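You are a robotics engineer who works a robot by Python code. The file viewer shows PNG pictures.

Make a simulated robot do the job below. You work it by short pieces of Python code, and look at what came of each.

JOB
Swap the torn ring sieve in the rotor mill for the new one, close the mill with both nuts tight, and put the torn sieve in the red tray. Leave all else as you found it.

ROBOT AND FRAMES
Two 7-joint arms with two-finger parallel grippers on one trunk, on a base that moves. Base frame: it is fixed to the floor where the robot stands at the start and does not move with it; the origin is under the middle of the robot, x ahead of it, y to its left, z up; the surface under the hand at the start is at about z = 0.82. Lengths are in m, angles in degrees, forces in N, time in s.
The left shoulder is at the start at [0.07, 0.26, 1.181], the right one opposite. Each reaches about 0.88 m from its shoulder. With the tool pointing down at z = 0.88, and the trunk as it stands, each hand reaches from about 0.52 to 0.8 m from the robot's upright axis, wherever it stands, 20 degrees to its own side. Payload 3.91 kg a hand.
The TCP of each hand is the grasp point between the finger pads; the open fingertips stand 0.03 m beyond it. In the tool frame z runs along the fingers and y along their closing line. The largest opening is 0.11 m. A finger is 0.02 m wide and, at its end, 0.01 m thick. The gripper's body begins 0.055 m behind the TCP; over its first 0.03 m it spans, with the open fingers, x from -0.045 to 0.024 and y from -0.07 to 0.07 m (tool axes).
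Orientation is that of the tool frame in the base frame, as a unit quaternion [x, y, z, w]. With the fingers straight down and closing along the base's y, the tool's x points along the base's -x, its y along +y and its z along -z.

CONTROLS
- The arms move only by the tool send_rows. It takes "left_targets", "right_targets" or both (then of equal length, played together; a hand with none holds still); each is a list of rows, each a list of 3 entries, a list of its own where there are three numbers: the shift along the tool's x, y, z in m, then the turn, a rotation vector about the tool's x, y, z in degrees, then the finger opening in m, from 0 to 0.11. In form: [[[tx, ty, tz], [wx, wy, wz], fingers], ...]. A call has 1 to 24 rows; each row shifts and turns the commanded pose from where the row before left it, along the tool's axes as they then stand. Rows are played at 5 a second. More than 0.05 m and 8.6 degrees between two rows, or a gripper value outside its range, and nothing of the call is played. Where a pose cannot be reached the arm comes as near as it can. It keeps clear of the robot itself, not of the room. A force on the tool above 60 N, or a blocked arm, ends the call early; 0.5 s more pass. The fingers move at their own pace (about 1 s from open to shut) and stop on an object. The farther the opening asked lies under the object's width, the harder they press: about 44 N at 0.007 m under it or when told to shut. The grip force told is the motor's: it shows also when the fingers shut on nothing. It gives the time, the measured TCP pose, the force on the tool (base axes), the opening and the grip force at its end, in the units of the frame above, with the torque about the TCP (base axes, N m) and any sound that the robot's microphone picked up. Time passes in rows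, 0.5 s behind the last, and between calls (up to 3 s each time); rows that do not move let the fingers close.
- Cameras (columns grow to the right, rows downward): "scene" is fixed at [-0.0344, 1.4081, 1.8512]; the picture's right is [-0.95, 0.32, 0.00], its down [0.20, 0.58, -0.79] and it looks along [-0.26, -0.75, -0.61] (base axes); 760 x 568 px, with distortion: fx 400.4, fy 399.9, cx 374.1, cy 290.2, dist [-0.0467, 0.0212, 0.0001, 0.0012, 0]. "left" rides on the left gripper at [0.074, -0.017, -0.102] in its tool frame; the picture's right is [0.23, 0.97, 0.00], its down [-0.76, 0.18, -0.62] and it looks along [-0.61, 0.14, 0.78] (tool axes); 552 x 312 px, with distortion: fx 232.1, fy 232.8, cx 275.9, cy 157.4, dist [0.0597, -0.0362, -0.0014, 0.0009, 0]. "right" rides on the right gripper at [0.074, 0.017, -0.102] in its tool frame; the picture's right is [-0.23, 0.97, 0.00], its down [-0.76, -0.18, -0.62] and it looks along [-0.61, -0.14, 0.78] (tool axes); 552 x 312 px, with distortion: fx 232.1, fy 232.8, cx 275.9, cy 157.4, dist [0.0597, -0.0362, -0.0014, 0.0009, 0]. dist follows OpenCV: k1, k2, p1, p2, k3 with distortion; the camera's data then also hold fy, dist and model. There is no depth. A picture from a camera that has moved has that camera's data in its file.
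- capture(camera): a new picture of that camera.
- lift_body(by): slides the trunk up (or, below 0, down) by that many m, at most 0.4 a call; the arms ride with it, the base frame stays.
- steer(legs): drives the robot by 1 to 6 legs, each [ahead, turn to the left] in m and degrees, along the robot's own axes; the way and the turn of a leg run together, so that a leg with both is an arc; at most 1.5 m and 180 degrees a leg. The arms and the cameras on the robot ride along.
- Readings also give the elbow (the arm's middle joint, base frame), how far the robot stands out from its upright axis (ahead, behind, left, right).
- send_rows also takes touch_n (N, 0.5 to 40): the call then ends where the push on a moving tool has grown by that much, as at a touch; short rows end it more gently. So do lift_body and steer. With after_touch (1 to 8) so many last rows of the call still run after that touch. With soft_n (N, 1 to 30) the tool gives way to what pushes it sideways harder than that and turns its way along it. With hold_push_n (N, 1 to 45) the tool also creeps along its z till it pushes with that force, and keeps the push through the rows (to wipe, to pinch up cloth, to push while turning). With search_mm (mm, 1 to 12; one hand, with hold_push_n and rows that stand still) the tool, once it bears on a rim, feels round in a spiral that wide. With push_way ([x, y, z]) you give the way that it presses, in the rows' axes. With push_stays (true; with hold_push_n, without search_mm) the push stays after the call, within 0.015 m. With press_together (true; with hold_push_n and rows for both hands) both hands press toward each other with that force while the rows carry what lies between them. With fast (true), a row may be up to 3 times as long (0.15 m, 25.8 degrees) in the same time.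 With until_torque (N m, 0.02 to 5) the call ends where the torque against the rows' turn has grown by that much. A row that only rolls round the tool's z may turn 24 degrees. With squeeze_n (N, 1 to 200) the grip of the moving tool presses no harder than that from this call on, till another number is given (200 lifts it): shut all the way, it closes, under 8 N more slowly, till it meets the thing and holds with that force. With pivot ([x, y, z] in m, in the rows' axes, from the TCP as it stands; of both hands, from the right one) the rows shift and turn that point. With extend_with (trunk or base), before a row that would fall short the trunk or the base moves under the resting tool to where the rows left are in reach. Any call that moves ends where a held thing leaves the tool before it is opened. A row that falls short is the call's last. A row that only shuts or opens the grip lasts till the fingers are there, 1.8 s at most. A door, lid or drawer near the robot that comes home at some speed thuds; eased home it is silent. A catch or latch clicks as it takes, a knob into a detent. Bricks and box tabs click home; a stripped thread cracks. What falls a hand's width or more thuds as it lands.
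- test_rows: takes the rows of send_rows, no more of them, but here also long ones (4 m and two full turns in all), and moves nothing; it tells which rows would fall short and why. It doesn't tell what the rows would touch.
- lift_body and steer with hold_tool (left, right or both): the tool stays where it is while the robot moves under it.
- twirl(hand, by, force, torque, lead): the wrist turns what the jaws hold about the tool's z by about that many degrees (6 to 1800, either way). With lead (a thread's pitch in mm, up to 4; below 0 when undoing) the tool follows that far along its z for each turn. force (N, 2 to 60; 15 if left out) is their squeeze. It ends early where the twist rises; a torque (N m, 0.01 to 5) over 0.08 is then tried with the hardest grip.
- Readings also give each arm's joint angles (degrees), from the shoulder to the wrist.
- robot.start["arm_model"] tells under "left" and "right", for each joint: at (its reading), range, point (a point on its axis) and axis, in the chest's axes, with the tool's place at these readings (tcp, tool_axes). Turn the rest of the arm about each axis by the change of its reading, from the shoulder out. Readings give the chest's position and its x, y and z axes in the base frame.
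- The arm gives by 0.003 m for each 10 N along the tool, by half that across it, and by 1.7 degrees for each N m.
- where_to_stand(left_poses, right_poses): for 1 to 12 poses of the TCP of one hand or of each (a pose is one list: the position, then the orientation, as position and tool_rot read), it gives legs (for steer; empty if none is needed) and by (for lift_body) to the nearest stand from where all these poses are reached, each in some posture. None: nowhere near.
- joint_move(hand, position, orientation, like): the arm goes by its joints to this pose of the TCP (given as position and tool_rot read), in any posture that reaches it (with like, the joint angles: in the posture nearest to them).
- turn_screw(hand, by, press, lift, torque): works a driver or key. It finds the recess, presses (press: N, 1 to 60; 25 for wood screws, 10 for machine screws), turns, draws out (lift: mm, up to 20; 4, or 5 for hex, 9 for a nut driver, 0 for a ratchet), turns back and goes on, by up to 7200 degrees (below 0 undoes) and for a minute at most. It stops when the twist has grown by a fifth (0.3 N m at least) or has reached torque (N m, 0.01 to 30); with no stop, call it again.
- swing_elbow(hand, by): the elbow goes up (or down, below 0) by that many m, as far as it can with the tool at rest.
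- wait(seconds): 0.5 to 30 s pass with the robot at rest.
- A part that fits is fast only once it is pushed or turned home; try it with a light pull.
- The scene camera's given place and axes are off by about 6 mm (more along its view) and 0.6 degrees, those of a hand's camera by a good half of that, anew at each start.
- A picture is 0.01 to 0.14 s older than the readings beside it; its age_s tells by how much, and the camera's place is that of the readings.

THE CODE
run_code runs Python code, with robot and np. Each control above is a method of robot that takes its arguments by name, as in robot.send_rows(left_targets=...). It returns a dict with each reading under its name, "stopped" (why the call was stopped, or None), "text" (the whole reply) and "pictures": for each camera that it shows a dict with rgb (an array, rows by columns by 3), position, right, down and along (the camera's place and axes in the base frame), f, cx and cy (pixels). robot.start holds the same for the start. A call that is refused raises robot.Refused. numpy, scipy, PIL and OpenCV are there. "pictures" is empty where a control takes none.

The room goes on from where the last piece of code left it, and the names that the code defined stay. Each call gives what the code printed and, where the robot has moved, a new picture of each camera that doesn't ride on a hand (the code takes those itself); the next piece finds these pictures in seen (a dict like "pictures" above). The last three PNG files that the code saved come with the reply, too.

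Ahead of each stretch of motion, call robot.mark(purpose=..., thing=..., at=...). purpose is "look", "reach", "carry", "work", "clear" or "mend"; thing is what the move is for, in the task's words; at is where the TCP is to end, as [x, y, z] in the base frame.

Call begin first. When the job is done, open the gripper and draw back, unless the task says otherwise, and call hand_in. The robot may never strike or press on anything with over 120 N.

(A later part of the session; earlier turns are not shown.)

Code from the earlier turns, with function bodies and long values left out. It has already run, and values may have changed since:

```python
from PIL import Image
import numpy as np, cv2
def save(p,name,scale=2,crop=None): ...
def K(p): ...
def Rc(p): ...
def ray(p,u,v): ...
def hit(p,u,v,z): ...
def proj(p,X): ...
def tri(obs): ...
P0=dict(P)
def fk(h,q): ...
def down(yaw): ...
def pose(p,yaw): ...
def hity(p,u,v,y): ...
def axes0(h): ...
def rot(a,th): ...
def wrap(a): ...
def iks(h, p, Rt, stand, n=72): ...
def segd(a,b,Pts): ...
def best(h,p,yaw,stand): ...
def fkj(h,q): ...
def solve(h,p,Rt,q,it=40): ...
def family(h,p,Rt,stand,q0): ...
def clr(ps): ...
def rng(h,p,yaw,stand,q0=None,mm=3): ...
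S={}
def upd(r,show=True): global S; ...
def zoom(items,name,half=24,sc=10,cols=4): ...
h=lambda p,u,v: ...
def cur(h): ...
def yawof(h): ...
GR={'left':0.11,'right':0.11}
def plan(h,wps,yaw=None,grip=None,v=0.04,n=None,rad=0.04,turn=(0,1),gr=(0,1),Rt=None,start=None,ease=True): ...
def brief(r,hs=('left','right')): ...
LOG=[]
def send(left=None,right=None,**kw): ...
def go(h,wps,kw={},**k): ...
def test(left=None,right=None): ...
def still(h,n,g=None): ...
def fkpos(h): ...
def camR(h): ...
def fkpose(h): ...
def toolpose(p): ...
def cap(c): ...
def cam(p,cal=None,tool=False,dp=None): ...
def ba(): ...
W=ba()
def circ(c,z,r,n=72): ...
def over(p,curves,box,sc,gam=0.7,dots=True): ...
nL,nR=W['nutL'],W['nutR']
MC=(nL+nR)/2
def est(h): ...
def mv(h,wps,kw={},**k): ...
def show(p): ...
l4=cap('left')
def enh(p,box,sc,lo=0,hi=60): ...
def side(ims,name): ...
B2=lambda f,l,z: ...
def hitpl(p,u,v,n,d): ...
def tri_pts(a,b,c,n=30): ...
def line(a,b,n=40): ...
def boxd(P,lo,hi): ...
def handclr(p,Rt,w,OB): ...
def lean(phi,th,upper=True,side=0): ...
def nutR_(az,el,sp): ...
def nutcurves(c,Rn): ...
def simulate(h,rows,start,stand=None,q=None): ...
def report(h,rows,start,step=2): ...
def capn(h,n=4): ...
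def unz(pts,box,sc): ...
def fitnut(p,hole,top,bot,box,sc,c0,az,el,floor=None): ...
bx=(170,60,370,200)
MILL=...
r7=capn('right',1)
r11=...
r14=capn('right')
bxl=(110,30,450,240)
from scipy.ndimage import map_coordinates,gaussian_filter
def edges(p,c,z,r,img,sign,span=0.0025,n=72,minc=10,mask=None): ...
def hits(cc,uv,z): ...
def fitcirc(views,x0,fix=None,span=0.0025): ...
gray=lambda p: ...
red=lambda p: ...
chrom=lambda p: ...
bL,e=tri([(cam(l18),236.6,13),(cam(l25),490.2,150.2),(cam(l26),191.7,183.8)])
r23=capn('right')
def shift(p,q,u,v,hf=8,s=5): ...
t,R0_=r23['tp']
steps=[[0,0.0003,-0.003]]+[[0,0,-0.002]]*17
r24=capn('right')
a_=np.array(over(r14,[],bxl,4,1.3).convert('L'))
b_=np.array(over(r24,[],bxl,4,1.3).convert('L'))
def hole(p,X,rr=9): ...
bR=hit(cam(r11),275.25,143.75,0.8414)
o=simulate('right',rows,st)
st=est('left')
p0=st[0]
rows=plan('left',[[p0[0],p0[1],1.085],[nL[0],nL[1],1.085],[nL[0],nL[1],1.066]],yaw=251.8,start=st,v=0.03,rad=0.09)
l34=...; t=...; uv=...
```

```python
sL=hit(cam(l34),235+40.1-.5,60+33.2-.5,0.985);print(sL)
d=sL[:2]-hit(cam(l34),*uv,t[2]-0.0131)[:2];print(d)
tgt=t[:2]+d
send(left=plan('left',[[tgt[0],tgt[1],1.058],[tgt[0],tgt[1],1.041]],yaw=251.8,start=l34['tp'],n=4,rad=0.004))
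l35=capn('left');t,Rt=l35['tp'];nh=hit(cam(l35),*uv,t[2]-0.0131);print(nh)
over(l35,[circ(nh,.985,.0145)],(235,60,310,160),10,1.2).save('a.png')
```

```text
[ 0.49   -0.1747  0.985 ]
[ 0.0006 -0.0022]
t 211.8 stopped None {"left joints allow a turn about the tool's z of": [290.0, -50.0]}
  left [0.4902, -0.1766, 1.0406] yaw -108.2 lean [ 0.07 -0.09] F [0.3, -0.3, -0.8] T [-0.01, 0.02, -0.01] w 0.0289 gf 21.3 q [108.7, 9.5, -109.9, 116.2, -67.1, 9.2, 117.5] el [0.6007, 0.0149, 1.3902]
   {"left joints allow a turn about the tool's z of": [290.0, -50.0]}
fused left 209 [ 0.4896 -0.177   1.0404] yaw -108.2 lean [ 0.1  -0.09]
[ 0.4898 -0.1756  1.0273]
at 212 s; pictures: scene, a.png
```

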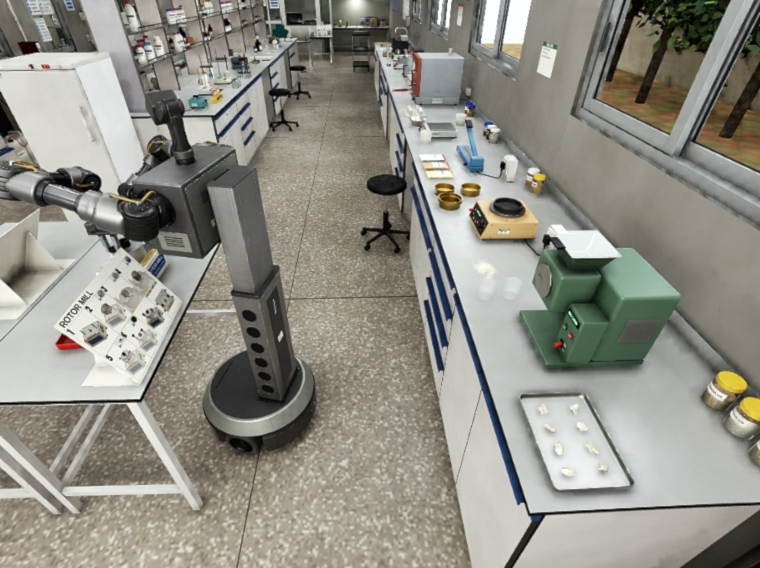

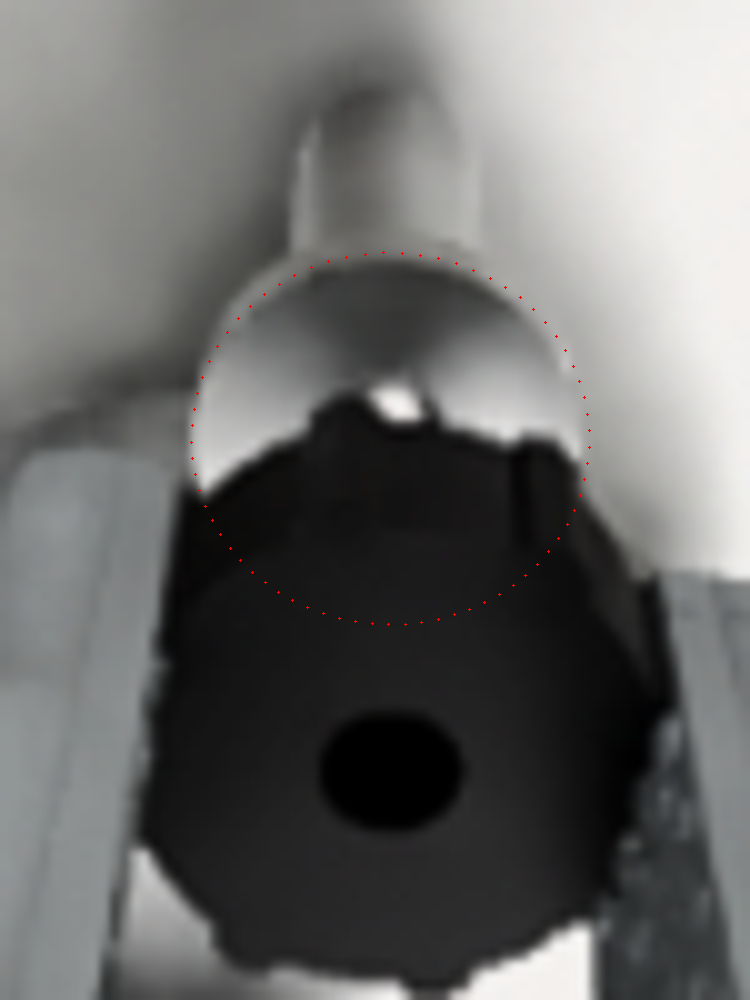

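```python
r=send(left=[[Rt.inv().apply([0,0,-0.0015]).tolist(),[0,0,0],0.0]]*16,touch_n=5)
l36=capn('left');t,Rt=l36['tp'];print(hole(l36,t+Rt.apply([0.001,0,0.0131])))
over(l36,[circ(nL,.985,.0145)],(225,70,320,170),9,0.7).save('a.png')
```

```text
t 215.0 stopped stopped in row 13 (left hand): the force on the tool changed by as much as was asked; the commanded pose now lies on the row's line, as far along as the tool got {"left joints allow a turn about the tool's z of": [290.0, -50.0], 'stopped in row 13 (left hand)': "the force on the tool changed by as much as was asked; the commanded pose now lies on the row's line, as far along as the tool got"}
  left [0.4895, -0.176, 1.0239] yaw -108.2 lean [-0.07  0.09] F [-0.8, 0.5, 0.2] T [0.08, 0.06, -0.02] w 0.0289 gf 21.4 q [106.7, 9.3, -110.8, 115.7, -66.8, 7.3, 117.0] el [0.6021, 0.0122, 1.3766]
   {"left joints allow a turn about the tool's z of": [290.0, -50.0]}
fused left 213 [ 0.4895 -0.1759  1.0244] yaw -108.2 lean [-0.06  0.01]
(np.float64(273.55069227333627), np.float64(136.5636444841447))
at 215 s; pictures: scene, a.png
```

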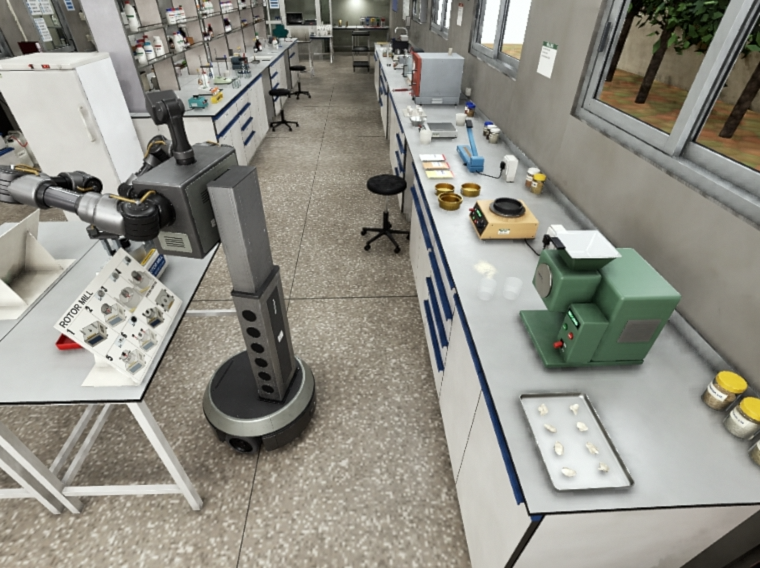

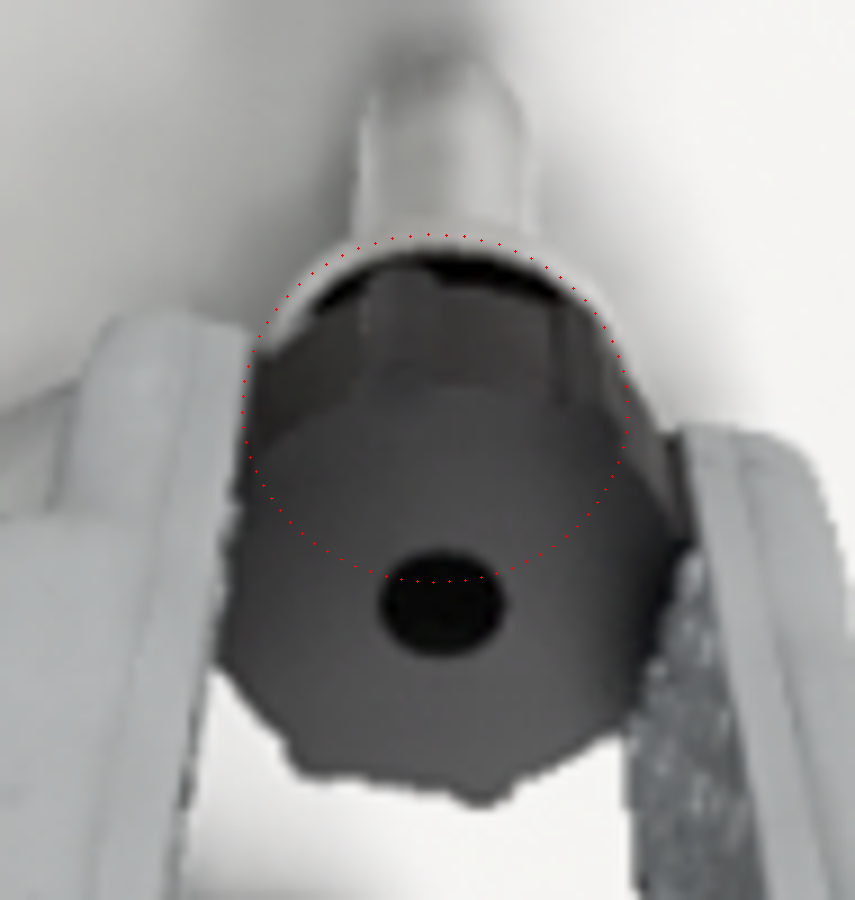

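```python
robot.mark(purpose='work',thing='left nut',at=[float(nL[0]),float(nL[1]),1.020])
r=upd(robot.twirl(hand='left',by=1500,force=20,torque=0.8,lead=1.25),False);brief(r,['left'])
l37=capn('left');t,Rt=l37['tp'];uv=hole(l37,t+Rt.apply([0.0,0,0.0131]));print(uv,hit(cam(l37),*uv,1.0063))
over(l37,[circ(nL,1.0063,.016),circ(nL,1.0063,.0043,24)],bx,6,0.7).save('a.png')
```

```text
t 266.8 stopped it turns too hard, or the strokes slip, at about 0.74 N m {'fingers rolled': 1193.0, 'strokes': 9}
  left [0.4892, -0.1753, 1.018] yaw 127.9 lean [-0.1  -0.21] F [0.0, -0.3, -0.3] T [0.03, 0.02, 0.04] w 0.0449 gf 0.1 q [94.4, 11.9, -94.7, 114.3, -84.5, 2.3, -9.5] el [0.6189, 0.021, 1.3043]
   {'left_mean force': [-0.05, 0.26, 0.07]}
fused left 217 [ 0.4896 -0.175   1.0191] yaw 127.9 lean [-0.12 -0.25]
(np.float64(273.5028842891076), np.float64(141.37624703087886)) [ 0.4882 -0.174   1.0063]
at 267 s; pictures: scene, a.png
```

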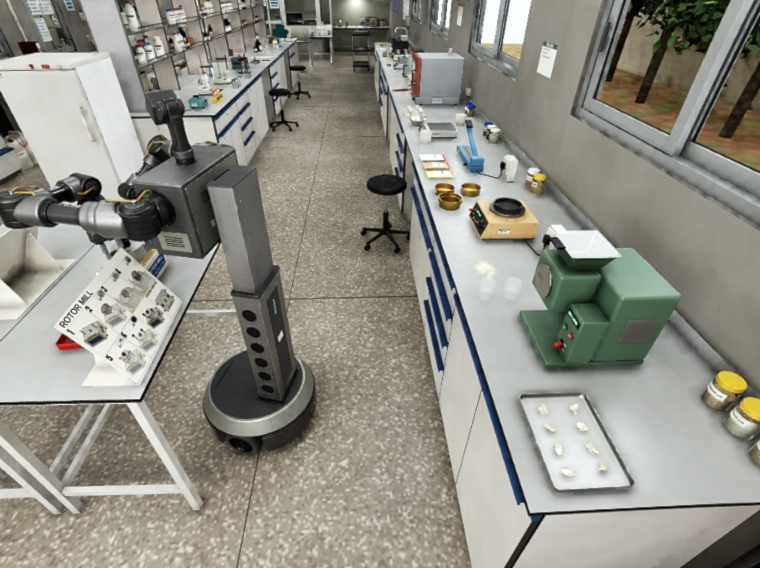

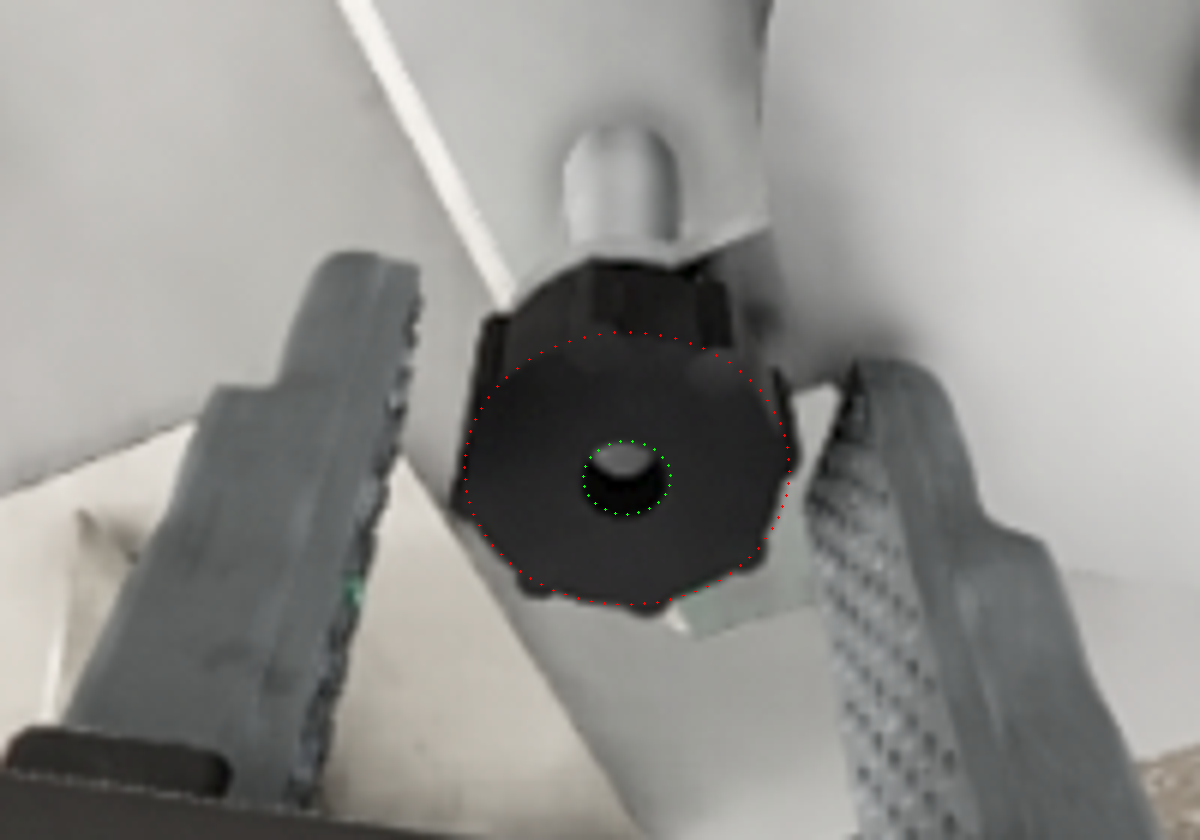

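```python
def prof(p,u,v):
    vs=np.arange(-9,9.01,0.25);g=gray(p);pr=np.mean([map_coordinates(g,[v+vs,np.full(len(vs),u+du)],order=3) for du in(-1,0,1)],0);gr_=np.gradient(pr)
    e=[vs[i] for i in range(1,len(vs)-1) if abs(gr_[i])>abs(gr_[i-1]) and abs(gr_[i])>=abs(gr_[i+1]) and abs(gr_[i])>1.2];return e
print(prof(l4,270.9,138.8),prof(l37,273.3,139.7))
side([over(l4,[],(255,123,287,155),20,0.5),over(l37,[],(257,124,289,156),20,0.5)],'a.png')
```

```text
[np.float64(-6.25), np.float64(-4.5), np.float64(-1.25), np.float64(6.25), np.float64(8.0)] [np.float64(-6.25), np.float64(-2.5), np.float64(-1.0), np.float64(6.25)]
at 267 s; pictures: a.png
```

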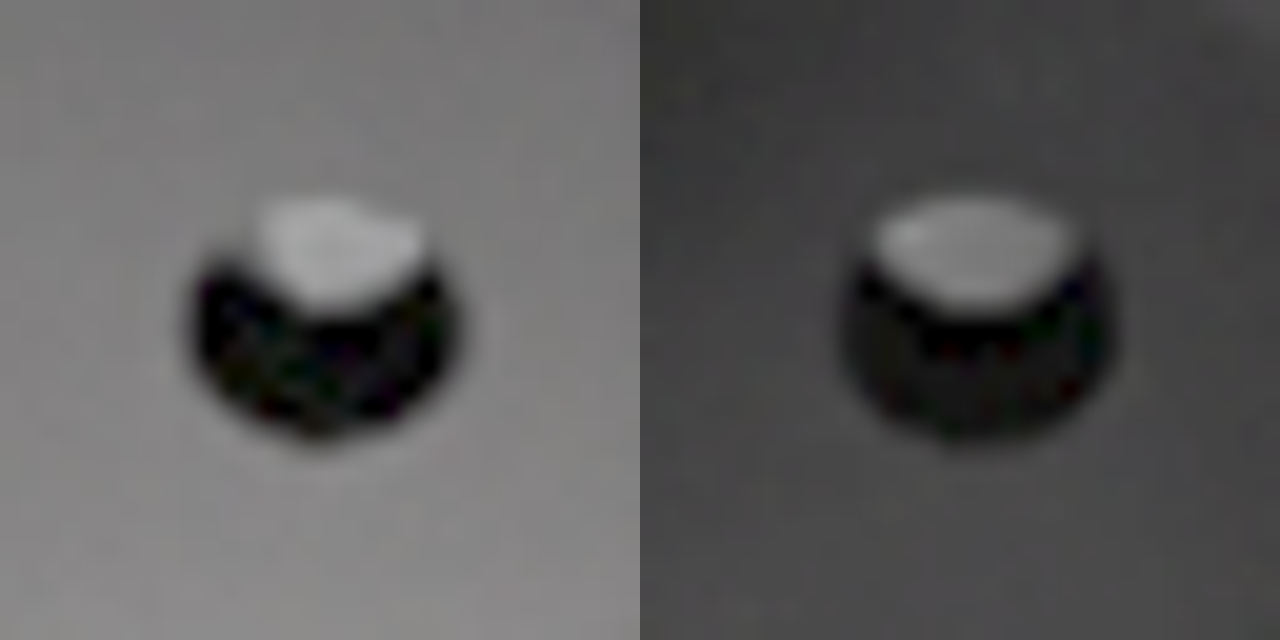

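```python
sl=est('left');sr=est('right');GR['left']=0.06
rl=plan('left',[[sl[0][0],sl[0][1],1.09],[0.60,-0.10,1.17]],yaw=150,start=sl,v=0.03,rad=0.04,turn=(0.3,1))
rr=plan('right',[[sr[0][0],sr[0][1],1.09],[nR[0],nR[1],1.09],[nR[0],nR[1],1.07]],yaw=220,start=sr,v=0.03,rad=0.07)
n=max(len(rr),len(rl));rr=still('right',n-len(rr))+rr;rl+=still('left',n-len(rl))
if 'every row' in test(left=rl,right=rr) and S['right_width']>0.027:
    robot.mark(purpose='carry',thing='right nut',at=[float(nR[0]),float(nR[1]),1.024])
    send(left=rl,right=rr)
    r27=capn('right');t,Rt=r27['tp']
    uv=hole(r27,t+Rt.apply([0,0,0.0136]));print(uv,hit(cam(r27),*uv,t[2]-0.0136))
    over(r27,[circ(nR,1.001,.003,24),circ(nR,.985,.0145)],(240,65,315,165),10,1.2).save('a.png')
    l38=capn('left',2);save(l38,'b.png',2.5)
```

```text
14 every row is in reach
t 270.1 stopped None {"left joints allow a turn about the tool's z of": [170.0, -180.0], "right joints allow a turn about the tool's z of": [230.0, -110.0]}
  left [0.5991, -0.1008, 1.1695] yaw 150.0 lean [-0.13  0.39] F [-0.1, -0.1, -0.1] T [-0.01, 0.02, 0.0] w 0.0599 gf 0.1 q [128.3, 24.9, -117.5, 110.7, -68.8, 28.9, -6.9] el [0.5877, 0.1382, 1.4864]
   {"left joints allow a turn about the tool's z of": [170.0, -180.0]}
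  right [0.4414, -0.3327, 1.0692] yaw -139.8 lean [-0.19  0.18] F [-0.6, 0.1, -0.7] T [-0.02, 0.0, 0.05] w 0.0289 gf 25.8 q [111.8, 12.0, -110.0, 109.8, -68.4, 15.1, -63.6] el [0.2891, -0.5017, 1.4085]
   {"right joints allow a turn about the tool's z of": [230.0, -110.0]}
fused right 223 [ 0.4411 -0.3327  1.07  ] yaw -139.7 lean [-0.07  0.18]
(np.float64(276.35994322662043), np.float64(143.44715344582875)) [ 0.4405 -0.3331  1.0564]
fused left 227 [ 0.5998 -0.0996  1.1702] yaw 150.1 lean [-0.14  0.31]
at 270 s; pictures: scene, a.png, b.png
```

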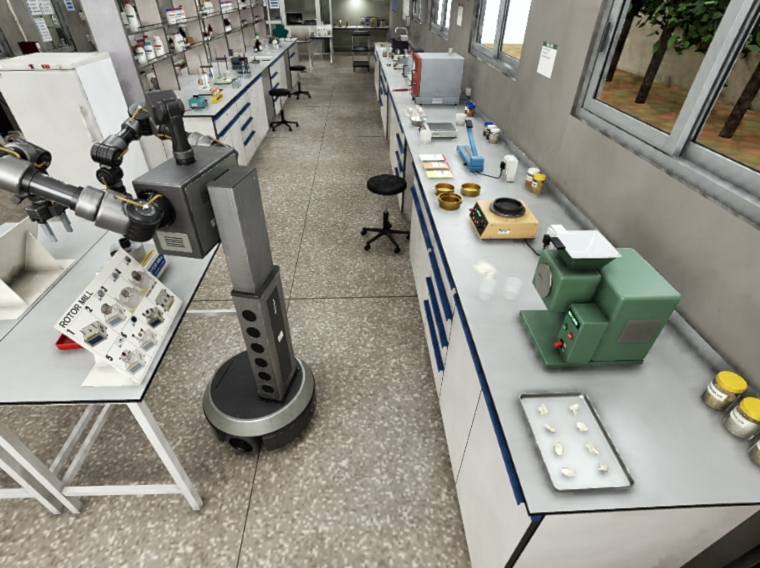

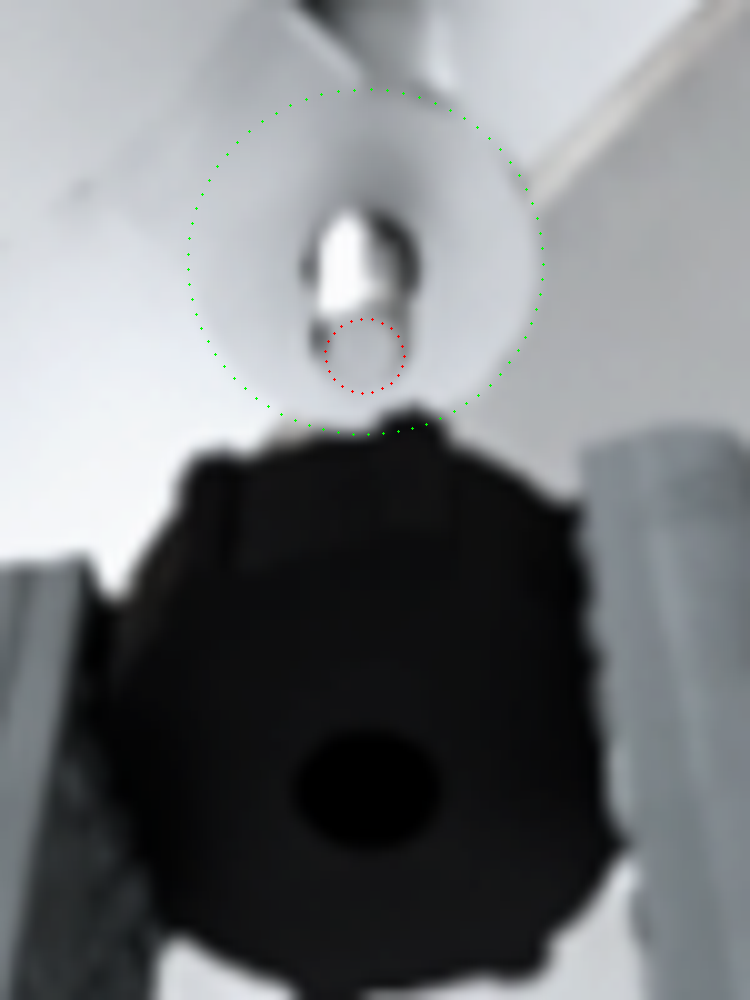

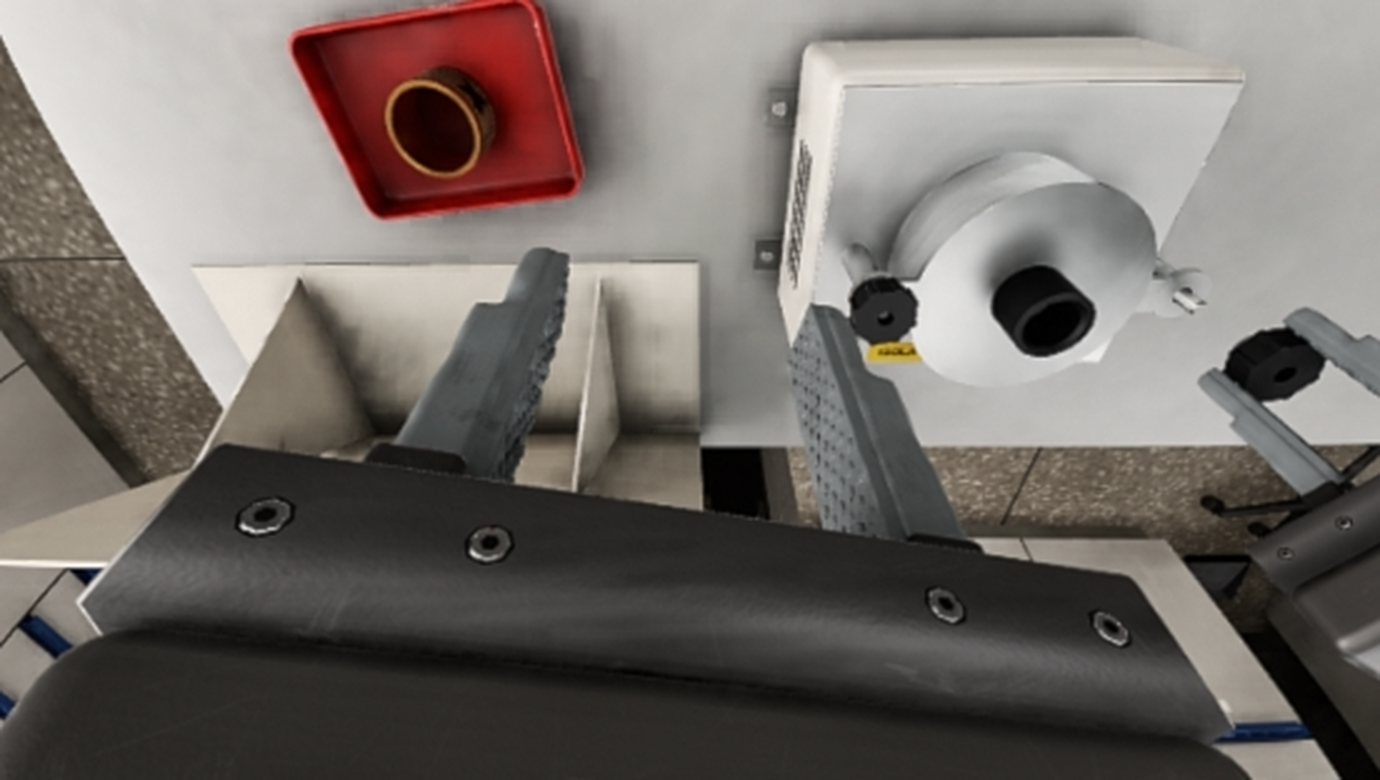

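```python
sR=hit(cam(r27),240+36.0-.5,65+26.3-.5,0.985);d=sR[:2]-hit(cam(r27),*uv,t[2]-0.0136)[:2];print(sR,d)
steps=[[d[0]*.5,d[1]*.5,-0.006],[d[0]*.5,d[1]*.5,-0.009],[0,0,-0.009],[0,0,-0.005]]
send(right=[[Rt.inv().apply(s_).tolist(),[0,0,0],0.0] for s_ in steps])
r28=capn('right',2);t,Rt=r28['tp'];nh=hit(cam(r28),*uv,t[2]-0.0136);print(nh)
if np.linalg.norm(nh[:2]-sR[:2])<0.0012:
    r=send(right=[[Rt.inv().apply([0,0,-0.0015]).tolist(),[0,0,0],0.0]]*16,touch_n=5)
r29=capn('right',2)
side([over(r28,[circ(nh,.985,.0145)],(240,65,315,165),9,1.2),over(r29,[circ(nR,.985,.0145)],(240,65,315,165),9,0.7)],'a.png')
```

```text
[ 0.4417 -0.3314  0.985 ] [0.0013 0.0017]
t 271.3 stopped None {"right joints allow a turn about the tool's z of": [230.0, -110.0]}
  right [0.4414, -0.3306, 1.0393] yaw -139.8 lean [-0.19  0.18] F [-1.0, -0.4, -0.5] T [0.0, 0.01, 0.01] w 0.0289 gf 25.6 q [108.9, 11.0, -112.3, 109.2, -66.4, 11.7, -63.6] el [0.2982, -0.5016, 1.3907]
   {"right joints allow a turn about the tool's z of": [230.0, -110.0]}
fused right 229 [ 0.442  -0.3307  1.0402] yaw -139.7 lean [-0.13  0.19]
[ 0.4413 -0.3311  1.0266]
t 274.8 stopped stopped in row 15 (right hand): the force on the tool changed by as much as was asked; the commanded pose now lies on the row's line, as far along as the tool got {"right joints allow a turn about the tool's z of": [240.0, -110.0], 'stopped in row 15 (right hand)': "the force on the tool changed by as much as was asked; the commanded pose now lies on the row's line, as far along as the tool got"}
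  right [0.4421, -0.3315, 1.0233] yaw -139.8 lean [-0.15  0.07] F [0.1, 0.2, -0.7] T [-0.03, 0.0, -0.01] w 0.0289 gf 25.7 q [106.9, 10.8, -113.2, 108.6, -65.9, 9.7, -64.1] el [0.302, -0.5019, 1.3776]
   {"right joints allow a turn about the tool's z of": [240.0, -110.0]}
fused right 231 [ 0.442  -0.3318  1.0239] yaw -139.8 lean [-0.12  0.09]
at 275 s; pictures: scene, a.png
```

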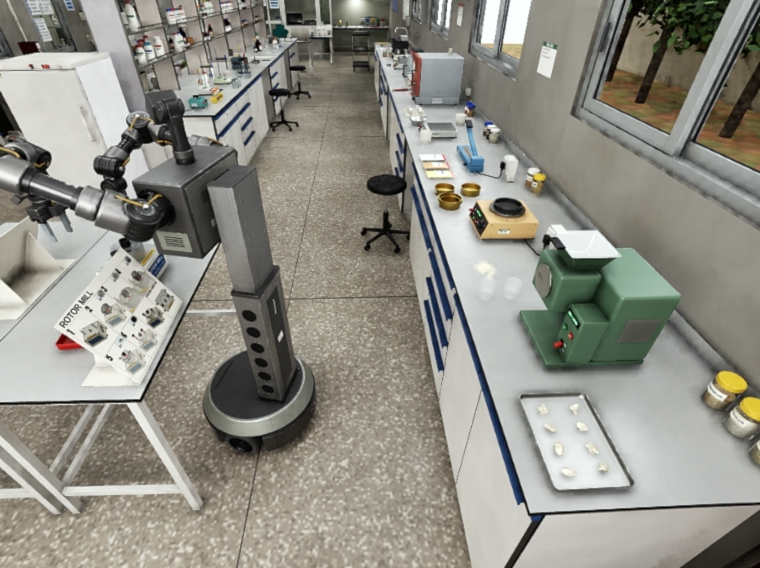

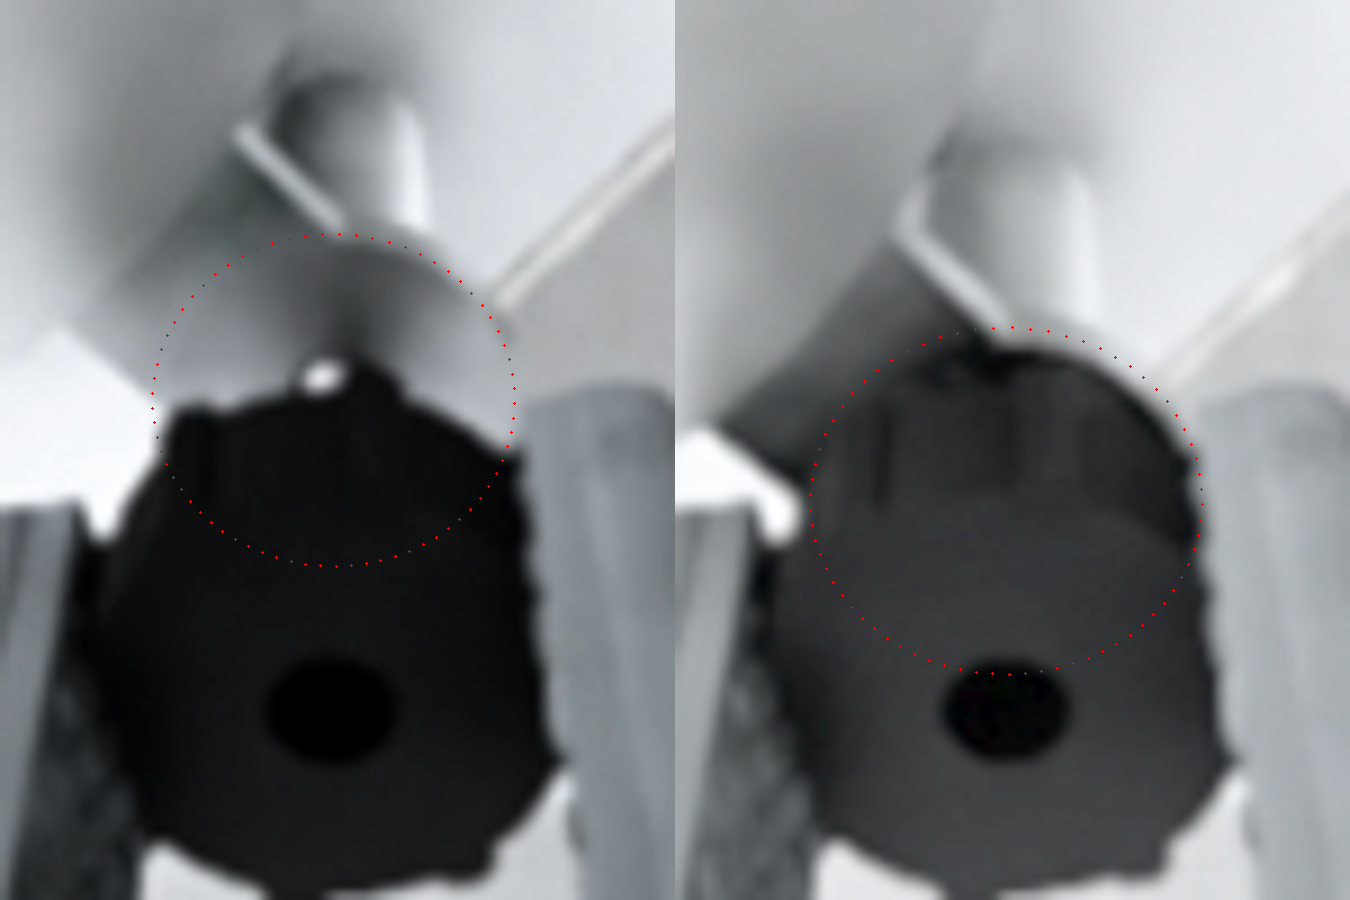

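```python
robot.mark(purpose='work',thing='right nut',at=[float(nR[0]),float(nR[1]),1.020])
r=upd(robot.twirl(hand='right',by=1500,force=20,torque=0.8,lead=1.25),False);brief(r,['right'])
r30=capn('right')
side([over(r7,[circ(nR,1.0063,.016)],(235,95,315,175),9,0.5),over(r30,[circ(nR,1.0063,.016)],(235,95,315,175),9,0.5)],'a.png')
```

```text
t 331.5 stopped it turns too hard, or the strokes slip, at about 0.52 N m {'fingers rolled': 1145.0, 'strokes': 10}
  right [0.443, -0.3322, 1.0207] yaw 145.7 lean [-0.11  0.03] F [-0.2, -0.1, 0.5] T [0.0, -0.03, 0.04] w 0.0447 gf 0.1 q [99.5, 12.8, -102.8, 107.1, -77.1, 5.9, 7.9] el [0.3045, -0.5158, 1.3356]
   {'right_mean force': [-0.47, -0.05, 0.05]}
fused right 233 [ 0.4424 -0.3327  1.0207] yaw 145.7 lean [-0.16  0.08]
at 332 s; pictures: scene, a.png
```

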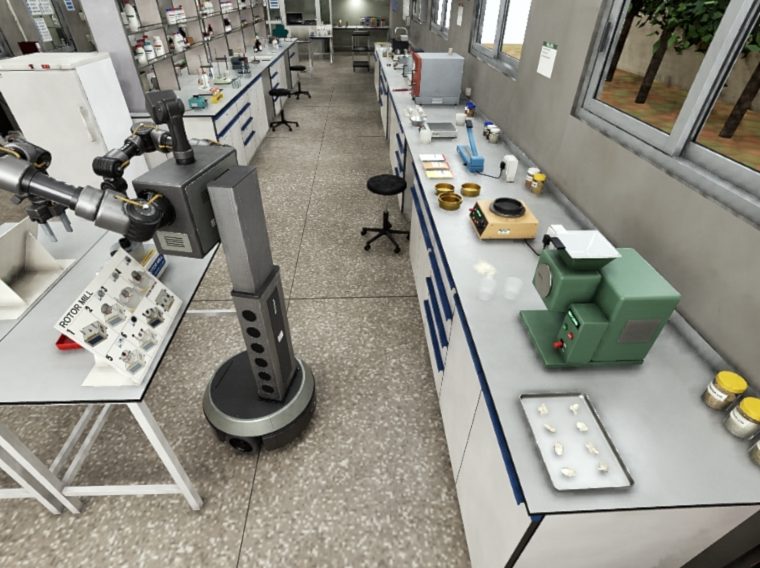

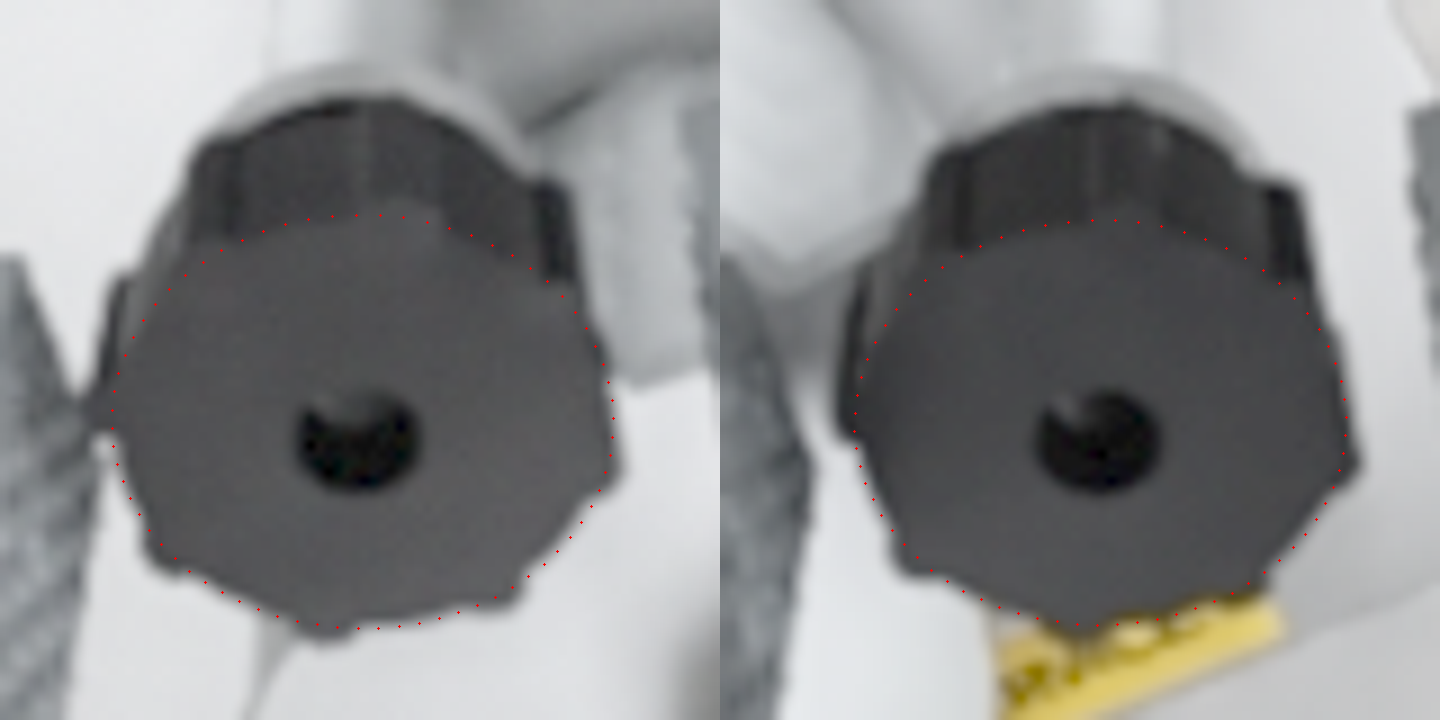

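```python
robot.mark(purpose='work',thing='right nut',at=[float(nR[0]),float(nR[1]),1.020])
send(right=still('right',2,0.0),squeeze_n=200)
r=send(right=[[[0,0,0],[0,0,2.5],0.0]]*20,until_torque=0.8)
r31=capn('right')
side([over(r30,[],(235,95,315,175),9,0.5),over(r31,[],(235,95,315,175),9,0.5)],'a.png')
```

```text
t 332.5 stopped None {"right joints allow a turn about the tool's z of": [160.0, -180.0]}
  right [0.4426, -0.331, 1.0185] yaw 146.0 lean [-0.11  0.03] F [2.0, 1.2, -0.6] T [-0.3, 0.33, 0.14] w 0.029 gf 44.0 q [99.5, 12.8, -102.9, 107.2, -77.1, 5.9, 7.8] el [0.3045, -0.5158, 1.3356]
   {'right_mean force': [-0.06, 0.06, 0.23], "right joints allow a turn about the tool's z of": [160.0, -180.0]}
t 337.7 stopped None {"right joints allow a turn about the tool's z of": [110.0, -240.0]}
  right [0.4426, -0.3311, 1.0184] yaw 96.1 lean [-0.16 -0.01] F [-1.6, -1.6, 0.3] T [-0.02, 0.01, 0.16] w 0.0306 gf 44.9 q [103.4, 11.7, -108.9, 107.8, -70.8, 7.8, 58.8] el [0.3048, -0.5104, 1.3571]
   {"right joints allow a turn about the tool's z of": [110.0, -240.0]}
fused right 237 [ 0.442  -0.3317  1.019 ] yaw 96.1 lean [-0.16 -0.01]
at 338 s; pictures: scene, a.png
```

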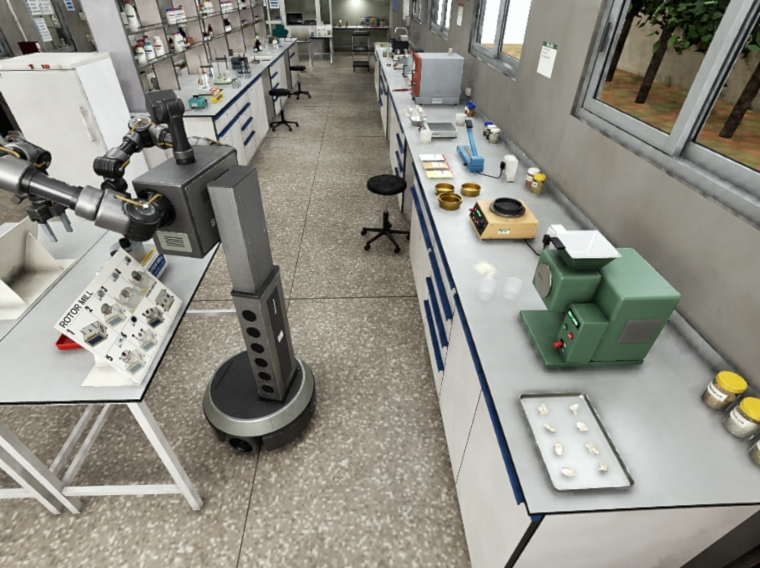

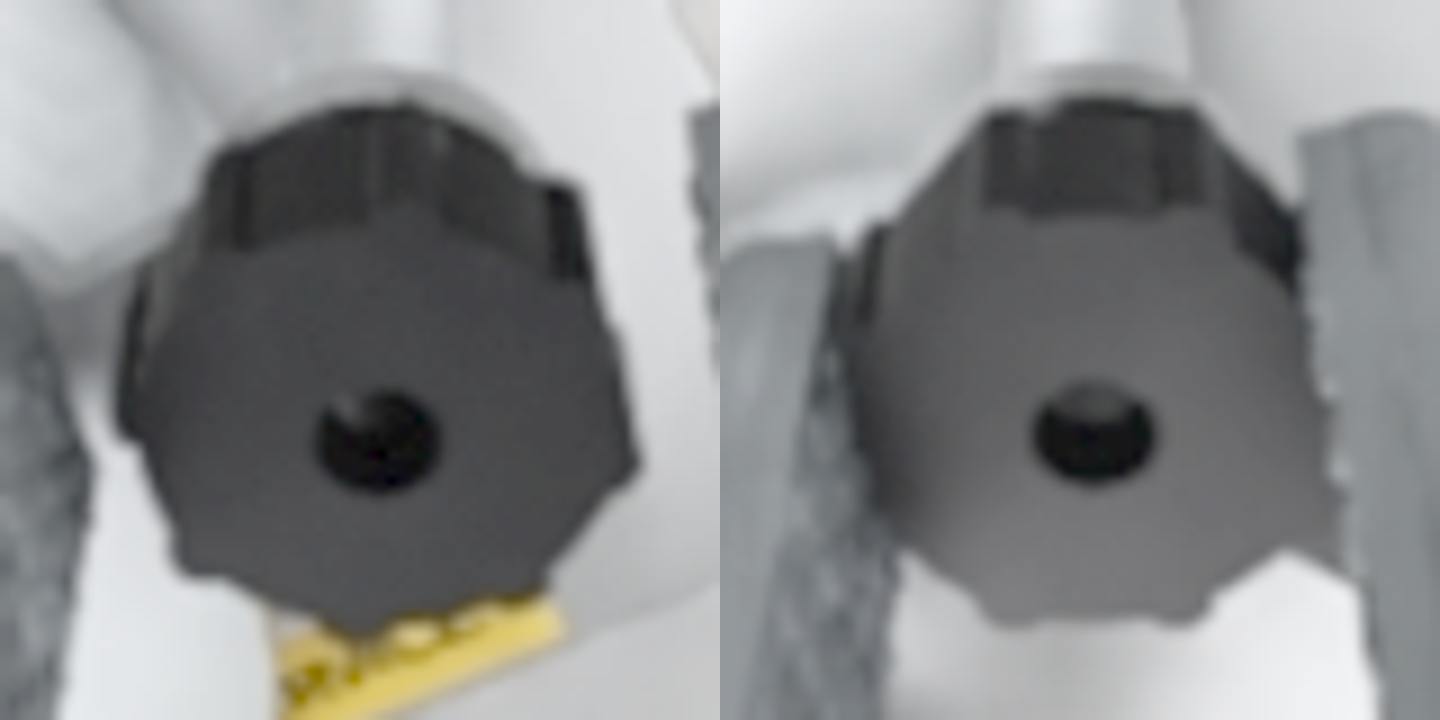

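```python
def ribang(p,c,pts,box,sc):
    cc=cam(p);U=unz(pts,box,sc);X=hits(cc,U,1.0063);d=X[1:]-X[0];an=np.arctan2(d[:,1],d[:,0]);return np.degrees(np.angle(np.exp(8j*an).mean()))/8%45
bb=(235,95,315,175)
print(ribang(r30,nR,[(378,441),(185,570),(358,640),(540,592),(638,465),(120,425)],bb,9),ribang(r31,nR,[(375,433),(285,625),(465,625)],bb,9))
print(LOG[-1]['text'].count('heard'))
r=send(right=[[[0,0,0],[0,0,2.5],0.0]]*5,until_torque=0.45)
r32=capn('right')
side([over(r31,[],bb,9,0.5),over(r32,[],bb,9,0.5)],'a.png')
```

```text
37.483292611346315 15.34546128215906
0
t 339.7 stopped None {"right joints allow a turn about the tool's z of": [100.0, -250.0]}
  right [0.4418, -0.3325, 1.019] yaw 83.8 lean [-0.15  0.17] F [-1.5, -2.4, -1.7] T [-0.06, -0.07, 0.37] w 0.0286 gf 44.1 q [105.2, 11.3, -111.5, 108.3, -67.9, 8.6, 71.7] el [0.303, -0.5062, 1.3693]
   {"right joints allow a turn about the tool's z of": [100.0, -250.0]}
fused right 241 [ 0.4417 -0.3323  1.0195] yaw 83.8 lean [-0.08  0.12]
at 340 s; pictures: scene, a.png
```

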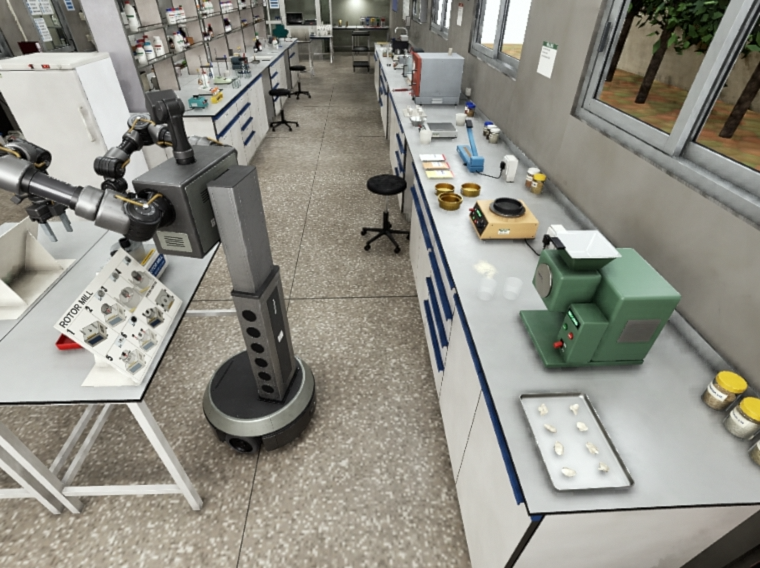

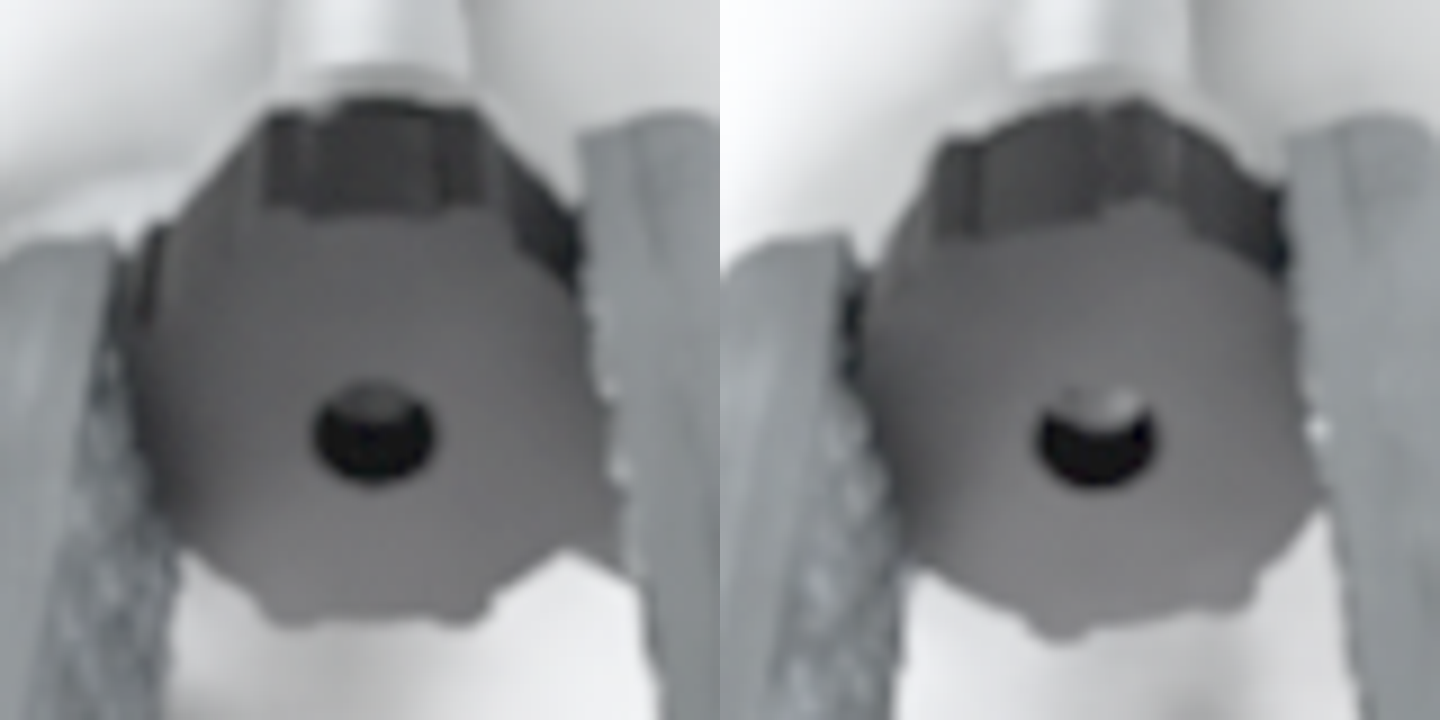

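```python
print(ribang(r32,nR,[(378,438),(340,637),(515,605)],bb,9))
sr=est('right');GR['right']=0.07
rr=still('right',1,0.07)+plan('right',[[sr[0][0],sr[0][1],1.10],[0.37,-0.45,1.17]],yaw=83.8,start=sr,v=0.03,rad=0.04)
if 'every row' in test(right=rr):
    robot.mark(purpose='clear',thing='right nut',at=[0.37,-0.45,1.17])
    send(right=rr)
l39=capn('left');r33=capn('right')
cv_=[circ(nL,1.0063,.016),circ(nR,1.0063,.016),circ(MC,1.0145,.0188),circ(MC,.985,.062,150),np.array([W['c1']]),np.array([B2(.529,.158,.845),B2(.506,.31,.845)])]
over(l39,cv_,(0,0,552,200),3,0.9).save('a.png');over(r33,cv_,(100,0,452,220),4,0.9).save('b.png')
s=cap('scene');side([Image.fromarray(p['rgb']).crop((0,190,230,420)).resize((805,805),Image.LANCZOS) for p in (P0['scene'],s)],'c.png')
```

```text
15.626099840900414
11 every row is in reach
t 343.4 stopped None {"right joints allow a turn about the tool's z of": [110.0, -230.0]}
  right [0.3688, -0.4491, 1.1707] yaw 83.4 lean [-0.15  0.17] F [0.0, 0.0, -1.4] T [-0.01, 0.0, 0.01] w 0.0703 gf 0.1 q [129.5, 30.6, -117.0, 117.2, -69.8, 27.5, 60.0] el [0.1574, -0.5625, 1.4881]
   {"right joints allow a turn about the tool's z of": [110.0, -230.0]}
fused left 246 [ 0.6002 -0.0989  1.17  ] yaw 150.1 lean [-0.12  0.3 ]
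fused right 250 [ 0.3685 -0.4486  1.1706] yaw 83.3 lean [-0.1   0.16]
at 343 s; pictures: scene, a.png, b.png, c.png
```

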